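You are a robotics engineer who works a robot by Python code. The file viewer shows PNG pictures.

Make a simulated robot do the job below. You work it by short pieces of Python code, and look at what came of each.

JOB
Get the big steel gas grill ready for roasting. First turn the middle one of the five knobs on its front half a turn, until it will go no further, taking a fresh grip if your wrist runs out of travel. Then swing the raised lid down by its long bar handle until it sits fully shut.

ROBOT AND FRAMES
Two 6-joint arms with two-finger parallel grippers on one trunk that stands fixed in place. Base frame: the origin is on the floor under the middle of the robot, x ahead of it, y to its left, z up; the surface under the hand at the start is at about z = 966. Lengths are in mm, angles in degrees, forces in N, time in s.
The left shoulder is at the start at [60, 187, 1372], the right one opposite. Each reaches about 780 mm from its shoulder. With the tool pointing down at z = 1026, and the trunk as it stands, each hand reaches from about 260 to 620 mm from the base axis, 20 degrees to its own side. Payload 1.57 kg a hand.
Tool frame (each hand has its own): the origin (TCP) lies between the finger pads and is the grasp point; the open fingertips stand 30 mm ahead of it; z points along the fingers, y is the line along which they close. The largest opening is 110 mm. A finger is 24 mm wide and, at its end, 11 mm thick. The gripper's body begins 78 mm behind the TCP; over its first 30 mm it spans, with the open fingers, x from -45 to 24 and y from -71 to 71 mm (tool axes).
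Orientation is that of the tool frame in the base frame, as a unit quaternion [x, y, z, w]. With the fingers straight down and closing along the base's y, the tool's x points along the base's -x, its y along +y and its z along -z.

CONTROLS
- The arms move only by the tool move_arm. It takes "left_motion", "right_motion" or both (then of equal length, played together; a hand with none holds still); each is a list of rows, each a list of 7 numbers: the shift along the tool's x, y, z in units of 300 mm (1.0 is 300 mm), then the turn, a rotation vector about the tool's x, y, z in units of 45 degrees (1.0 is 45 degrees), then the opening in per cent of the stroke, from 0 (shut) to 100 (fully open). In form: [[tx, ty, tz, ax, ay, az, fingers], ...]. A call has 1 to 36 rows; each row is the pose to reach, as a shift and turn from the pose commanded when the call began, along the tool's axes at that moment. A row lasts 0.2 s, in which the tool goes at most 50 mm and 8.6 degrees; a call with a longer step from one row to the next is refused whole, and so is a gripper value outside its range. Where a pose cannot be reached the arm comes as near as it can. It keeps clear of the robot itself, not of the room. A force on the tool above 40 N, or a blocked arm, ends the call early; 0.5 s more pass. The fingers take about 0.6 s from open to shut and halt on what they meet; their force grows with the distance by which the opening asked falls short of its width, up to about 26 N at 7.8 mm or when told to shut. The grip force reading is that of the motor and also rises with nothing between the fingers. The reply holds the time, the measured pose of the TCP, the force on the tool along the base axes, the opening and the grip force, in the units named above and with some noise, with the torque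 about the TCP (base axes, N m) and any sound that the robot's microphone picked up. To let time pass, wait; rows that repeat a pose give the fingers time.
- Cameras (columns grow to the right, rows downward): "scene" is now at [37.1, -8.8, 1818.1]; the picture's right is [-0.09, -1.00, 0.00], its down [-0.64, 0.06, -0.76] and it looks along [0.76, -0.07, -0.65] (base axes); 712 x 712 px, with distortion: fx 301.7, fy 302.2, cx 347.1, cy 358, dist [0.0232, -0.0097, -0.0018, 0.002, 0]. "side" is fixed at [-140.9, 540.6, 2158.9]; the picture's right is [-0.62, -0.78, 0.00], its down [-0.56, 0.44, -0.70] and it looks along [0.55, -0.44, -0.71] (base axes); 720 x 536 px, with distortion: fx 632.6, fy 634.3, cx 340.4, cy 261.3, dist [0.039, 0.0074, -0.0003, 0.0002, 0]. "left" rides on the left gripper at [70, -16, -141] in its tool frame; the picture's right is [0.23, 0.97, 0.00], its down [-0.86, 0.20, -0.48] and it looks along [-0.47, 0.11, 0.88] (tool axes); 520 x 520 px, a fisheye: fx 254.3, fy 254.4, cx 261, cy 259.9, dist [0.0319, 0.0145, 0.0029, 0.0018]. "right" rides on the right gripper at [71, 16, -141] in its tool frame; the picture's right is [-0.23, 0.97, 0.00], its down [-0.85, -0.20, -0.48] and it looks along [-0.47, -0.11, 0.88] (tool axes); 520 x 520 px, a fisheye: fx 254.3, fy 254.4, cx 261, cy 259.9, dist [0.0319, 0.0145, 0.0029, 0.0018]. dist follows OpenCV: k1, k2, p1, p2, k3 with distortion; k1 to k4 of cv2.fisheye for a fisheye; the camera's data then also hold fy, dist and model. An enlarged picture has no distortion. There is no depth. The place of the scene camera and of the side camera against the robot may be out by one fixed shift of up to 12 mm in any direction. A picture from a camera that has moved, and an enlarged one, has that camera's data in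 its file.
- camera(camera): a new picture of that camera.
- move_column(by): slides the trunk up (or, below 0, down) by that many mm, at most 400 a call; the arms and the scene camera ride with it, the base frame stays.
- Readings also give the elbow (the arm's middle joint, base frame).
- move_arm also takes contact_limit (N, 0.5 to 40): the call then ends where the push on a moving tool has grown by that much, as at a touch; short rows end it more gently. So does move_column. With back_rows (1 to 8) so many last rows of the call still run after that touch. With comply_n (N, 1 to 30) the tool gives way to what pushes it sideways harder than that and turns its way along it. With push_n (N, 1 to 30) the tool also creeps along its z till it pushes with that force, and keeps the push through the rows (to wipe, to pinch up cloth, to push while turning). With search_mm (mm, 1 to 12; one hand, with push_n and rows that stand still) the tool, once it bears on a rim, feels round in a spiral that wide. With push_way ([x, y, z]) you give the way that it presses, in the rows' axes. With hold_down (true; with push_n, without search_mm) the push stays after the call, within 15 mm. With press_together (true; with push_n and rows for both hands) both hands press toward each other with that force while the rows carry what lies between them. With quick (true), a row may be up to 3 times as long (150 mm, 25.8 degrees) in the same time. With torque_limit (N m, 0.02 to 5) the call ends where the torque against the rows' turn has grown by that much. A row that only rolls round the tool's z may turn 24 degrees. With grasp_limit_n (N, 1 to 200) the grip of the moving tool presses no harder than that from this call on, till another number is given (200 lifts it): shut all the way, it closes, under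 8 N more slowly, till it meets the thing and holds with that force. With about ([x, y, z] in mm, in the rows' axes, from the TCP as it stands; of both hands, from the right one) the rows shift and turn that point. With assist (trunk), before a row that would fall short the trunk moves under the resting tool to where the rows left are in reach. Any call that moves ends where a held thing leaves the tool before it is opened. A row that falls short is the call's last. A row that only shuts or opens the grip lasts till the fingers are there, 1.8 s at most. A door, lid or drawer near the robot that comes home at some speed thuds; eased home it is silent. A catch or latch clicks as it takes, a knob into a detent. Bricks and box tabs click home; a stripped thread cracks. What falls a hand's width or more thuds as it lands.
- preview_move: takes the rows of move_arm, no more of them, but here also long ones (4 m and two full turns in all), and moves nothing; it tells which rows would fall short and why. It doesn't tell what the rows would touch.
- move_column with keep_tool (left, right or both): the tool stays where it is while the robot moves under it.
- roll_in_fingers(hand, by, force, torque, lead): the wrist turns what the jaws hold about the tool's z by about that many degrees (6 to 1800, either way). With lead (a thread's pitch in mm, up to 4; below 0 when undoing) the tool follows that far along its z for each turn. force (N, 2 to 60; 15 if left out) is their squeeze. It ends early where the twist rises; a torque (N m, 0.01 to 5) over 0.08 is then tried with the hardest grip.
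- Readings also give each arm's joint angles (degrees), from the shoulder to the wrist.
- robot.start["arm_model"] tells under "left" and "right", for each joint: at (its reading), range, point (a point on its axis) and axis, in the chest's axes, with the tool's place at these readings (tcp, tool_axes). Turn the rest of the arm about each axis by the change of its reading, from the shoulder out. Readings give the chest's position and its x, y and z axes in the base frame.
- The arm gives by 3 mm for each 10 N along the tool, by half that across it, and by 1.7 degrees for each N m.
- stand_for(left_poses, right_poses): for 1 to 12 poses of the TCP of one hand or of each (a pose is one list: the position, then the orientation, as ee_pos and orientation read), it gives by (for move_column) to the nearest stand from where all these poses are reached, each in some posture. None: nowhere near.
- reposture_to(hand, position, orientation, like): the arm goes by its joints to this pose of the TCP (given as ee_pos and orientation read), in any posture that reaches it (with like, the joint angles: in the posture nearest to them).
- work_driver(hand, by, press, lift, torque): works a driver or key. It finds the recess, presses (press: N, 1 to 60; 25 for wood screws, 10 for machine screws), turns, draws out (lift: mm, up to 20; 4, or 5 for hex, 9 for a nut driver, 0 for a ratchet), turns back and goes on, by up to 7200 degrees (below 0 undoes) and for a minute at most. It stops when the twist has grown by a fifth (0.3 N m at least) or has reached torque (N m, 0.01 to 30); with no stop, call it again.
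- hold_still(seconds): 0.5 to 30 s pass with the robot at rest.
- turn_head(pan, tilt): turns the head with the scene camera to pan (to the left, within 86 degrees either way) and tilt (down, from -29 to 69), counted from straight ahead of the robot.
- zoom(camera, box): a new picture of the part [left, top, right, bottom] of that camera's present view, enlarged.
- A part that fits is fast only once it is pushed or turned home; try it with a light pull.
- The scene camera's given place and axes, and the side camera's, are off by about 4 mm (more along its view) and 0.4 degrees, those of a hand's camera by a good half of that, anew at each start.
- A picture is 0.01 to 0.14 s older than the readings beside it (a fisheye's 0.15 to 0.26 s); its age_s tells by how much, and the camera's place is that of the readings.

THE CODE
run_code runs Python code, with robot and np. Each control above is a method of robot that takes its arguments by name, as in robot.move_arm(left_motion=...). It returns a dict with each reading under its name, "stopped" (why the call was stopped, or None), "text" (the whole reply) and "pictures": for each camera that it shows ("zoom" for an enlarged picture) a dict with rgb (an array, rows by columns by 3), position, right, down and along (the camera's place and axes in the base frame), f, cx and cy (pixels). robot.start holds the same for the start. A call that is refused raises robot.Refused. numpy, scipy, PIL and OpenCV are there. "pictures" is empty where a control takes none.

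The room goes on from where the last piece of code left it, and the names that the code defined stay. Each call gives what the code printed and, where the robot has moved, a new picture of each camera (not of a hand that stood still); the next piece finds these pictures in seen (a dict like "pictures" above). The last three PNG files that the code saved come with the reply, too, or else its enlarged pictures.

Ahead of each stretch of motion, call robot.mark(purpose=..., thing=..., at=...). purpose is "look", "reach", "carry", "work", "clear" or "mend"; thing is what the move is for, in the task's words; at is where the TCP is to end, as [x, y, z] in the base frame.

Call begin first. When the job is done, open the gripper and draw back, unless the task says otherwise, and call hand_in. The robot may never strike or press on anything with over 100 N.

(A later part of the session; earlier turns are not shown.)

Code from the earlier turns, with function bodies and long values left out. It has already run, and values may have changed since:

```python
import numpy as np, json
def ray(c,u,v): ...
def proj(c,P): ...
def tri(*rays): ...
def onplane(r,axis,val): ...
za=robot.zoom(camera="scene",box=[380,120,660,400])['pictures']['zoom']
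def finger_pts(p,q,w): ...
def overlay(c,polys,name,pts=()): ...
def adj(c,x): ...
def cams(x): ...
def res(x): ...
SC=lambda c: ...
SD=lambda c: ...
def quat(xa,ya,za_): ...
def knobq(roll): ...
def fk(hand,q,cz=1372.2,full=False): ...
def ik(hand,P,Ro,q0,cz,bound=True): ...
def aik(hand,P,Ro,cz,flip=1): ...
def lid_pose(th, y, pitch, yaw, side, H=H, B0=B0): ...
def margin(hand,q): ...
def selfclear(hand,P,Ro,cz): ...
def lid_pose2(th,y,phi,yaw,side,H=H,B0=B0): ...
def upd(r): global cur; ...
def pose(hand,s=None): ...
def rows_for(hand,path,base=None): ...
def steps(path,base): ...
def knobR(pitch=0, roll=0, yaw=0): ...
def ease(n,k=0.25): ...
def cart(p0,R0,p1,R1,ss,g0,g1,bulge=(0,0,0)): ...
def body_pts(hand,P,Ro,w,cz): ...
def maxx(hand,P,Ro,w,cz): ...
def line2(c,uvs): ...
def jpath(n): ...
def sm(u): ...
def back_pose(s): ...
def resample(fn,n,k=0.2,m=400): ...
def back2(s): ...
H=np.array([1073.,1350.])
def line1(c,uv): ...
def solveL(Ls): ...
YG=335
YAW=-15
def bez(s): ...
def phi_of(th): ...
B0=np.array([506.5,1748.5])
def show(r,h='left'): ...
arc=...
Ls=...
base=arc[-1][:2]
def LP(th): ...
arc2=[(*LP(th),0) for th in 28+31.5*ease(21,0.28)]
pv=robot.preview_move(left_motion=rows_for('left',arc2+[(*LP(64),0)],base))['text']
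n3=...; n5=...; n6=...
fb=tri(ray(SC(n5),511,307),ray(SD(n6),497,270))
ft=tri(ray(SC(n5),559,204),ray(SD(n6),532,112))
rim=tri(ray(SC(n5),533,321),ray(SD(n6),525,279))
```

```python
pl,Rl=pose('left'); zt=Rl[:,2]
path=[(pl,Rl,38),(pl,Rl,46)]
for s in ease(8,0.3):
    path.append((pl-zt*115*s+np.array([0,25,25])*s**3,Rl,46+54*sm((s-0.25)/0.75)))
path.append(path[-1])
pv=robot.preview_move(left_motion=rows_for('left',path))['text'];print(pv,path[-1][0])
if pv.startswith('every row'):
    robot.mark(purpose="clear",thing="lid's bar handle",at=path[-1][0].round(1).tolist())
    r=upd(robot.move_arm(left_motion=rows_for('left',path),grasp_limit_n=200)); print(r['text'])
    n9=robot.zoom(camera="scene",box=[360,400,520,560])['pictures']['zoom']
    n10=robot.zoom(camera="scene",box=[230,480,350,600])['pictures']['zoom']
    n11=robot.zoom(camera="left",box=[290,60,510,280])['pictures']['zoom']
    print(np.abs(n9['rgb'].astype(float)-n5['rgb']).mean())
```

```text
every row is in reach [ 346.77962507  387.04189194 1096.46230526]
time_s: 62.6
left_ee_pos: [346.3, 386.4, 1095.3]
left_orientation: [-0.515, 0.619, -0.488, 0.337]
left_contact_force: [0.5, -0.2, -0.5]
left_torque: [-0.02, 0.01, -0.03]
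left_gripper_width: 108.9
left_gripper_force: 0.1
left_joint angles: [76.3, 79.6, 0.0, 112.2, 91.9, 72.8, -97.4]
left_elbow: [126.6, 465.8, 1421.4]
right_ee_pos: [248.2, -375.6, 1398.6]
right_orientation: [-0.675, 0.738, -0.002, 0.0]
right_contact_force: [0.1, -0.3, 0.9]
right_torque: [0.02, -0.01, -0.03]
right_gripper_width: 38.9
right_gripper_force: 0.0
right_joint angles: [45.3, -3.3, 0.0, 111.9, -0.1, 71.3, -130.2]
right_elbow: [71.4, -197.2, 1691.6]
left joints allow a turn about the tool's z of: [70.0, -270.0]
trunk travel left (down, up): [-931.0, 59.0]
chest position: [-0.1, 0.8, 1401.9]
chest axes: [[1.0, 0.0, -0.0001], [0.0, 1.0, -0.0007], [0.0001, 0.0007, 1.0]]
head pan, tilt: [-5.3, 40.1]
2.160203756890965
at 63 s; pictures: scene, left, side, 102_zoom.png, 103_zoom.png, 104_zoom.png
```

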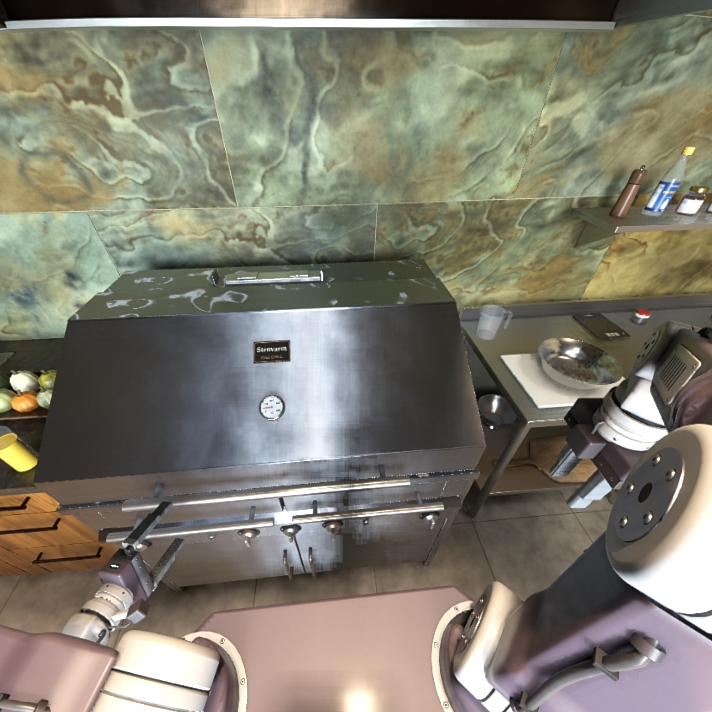

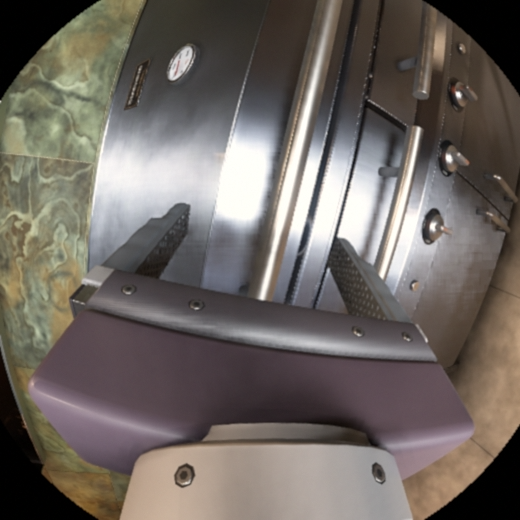

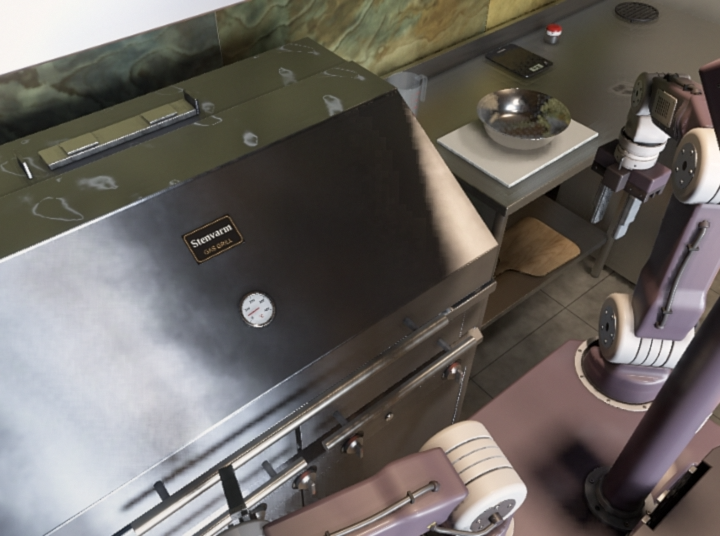

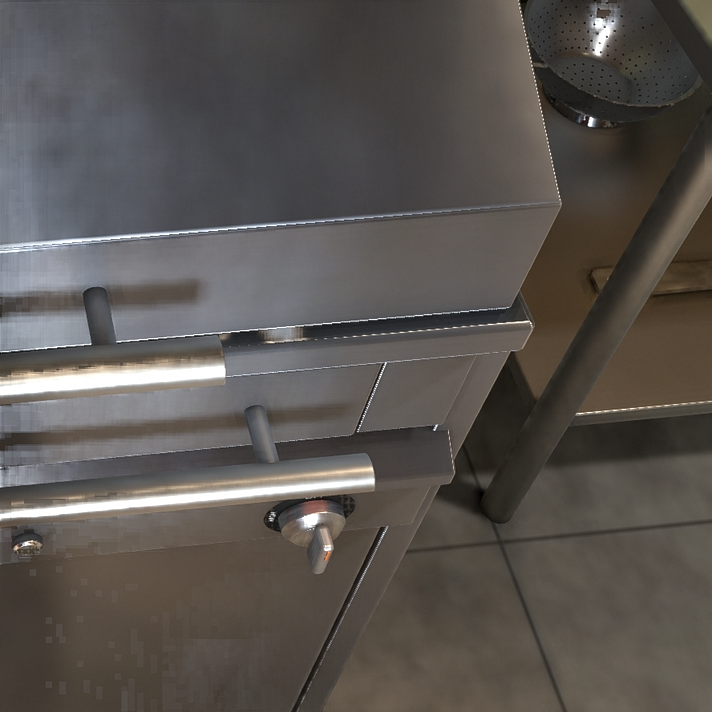

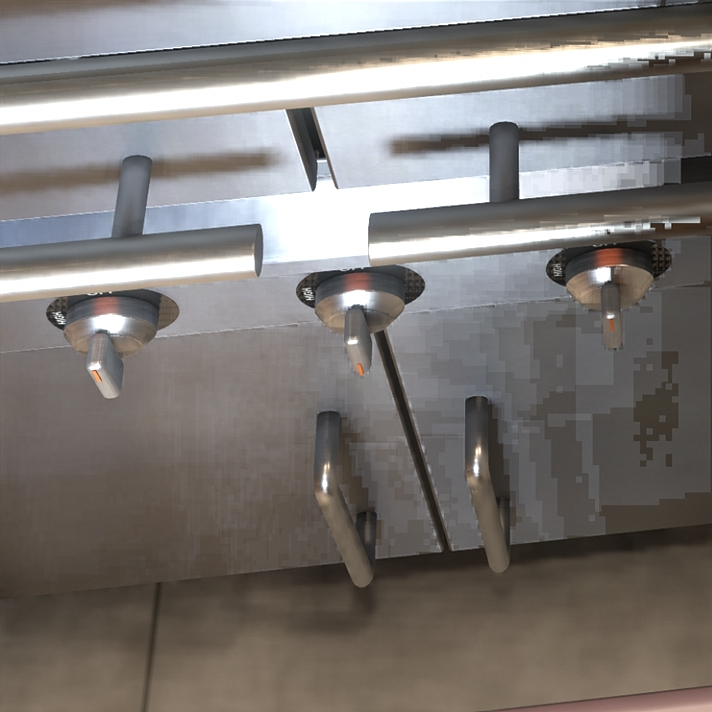

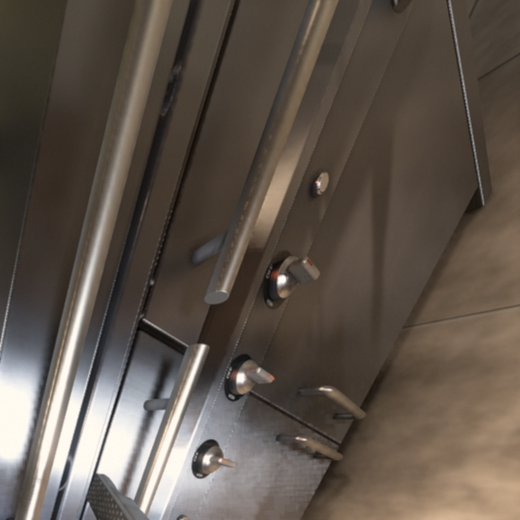

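Request:
hand_in()

```text
Handed in.
```

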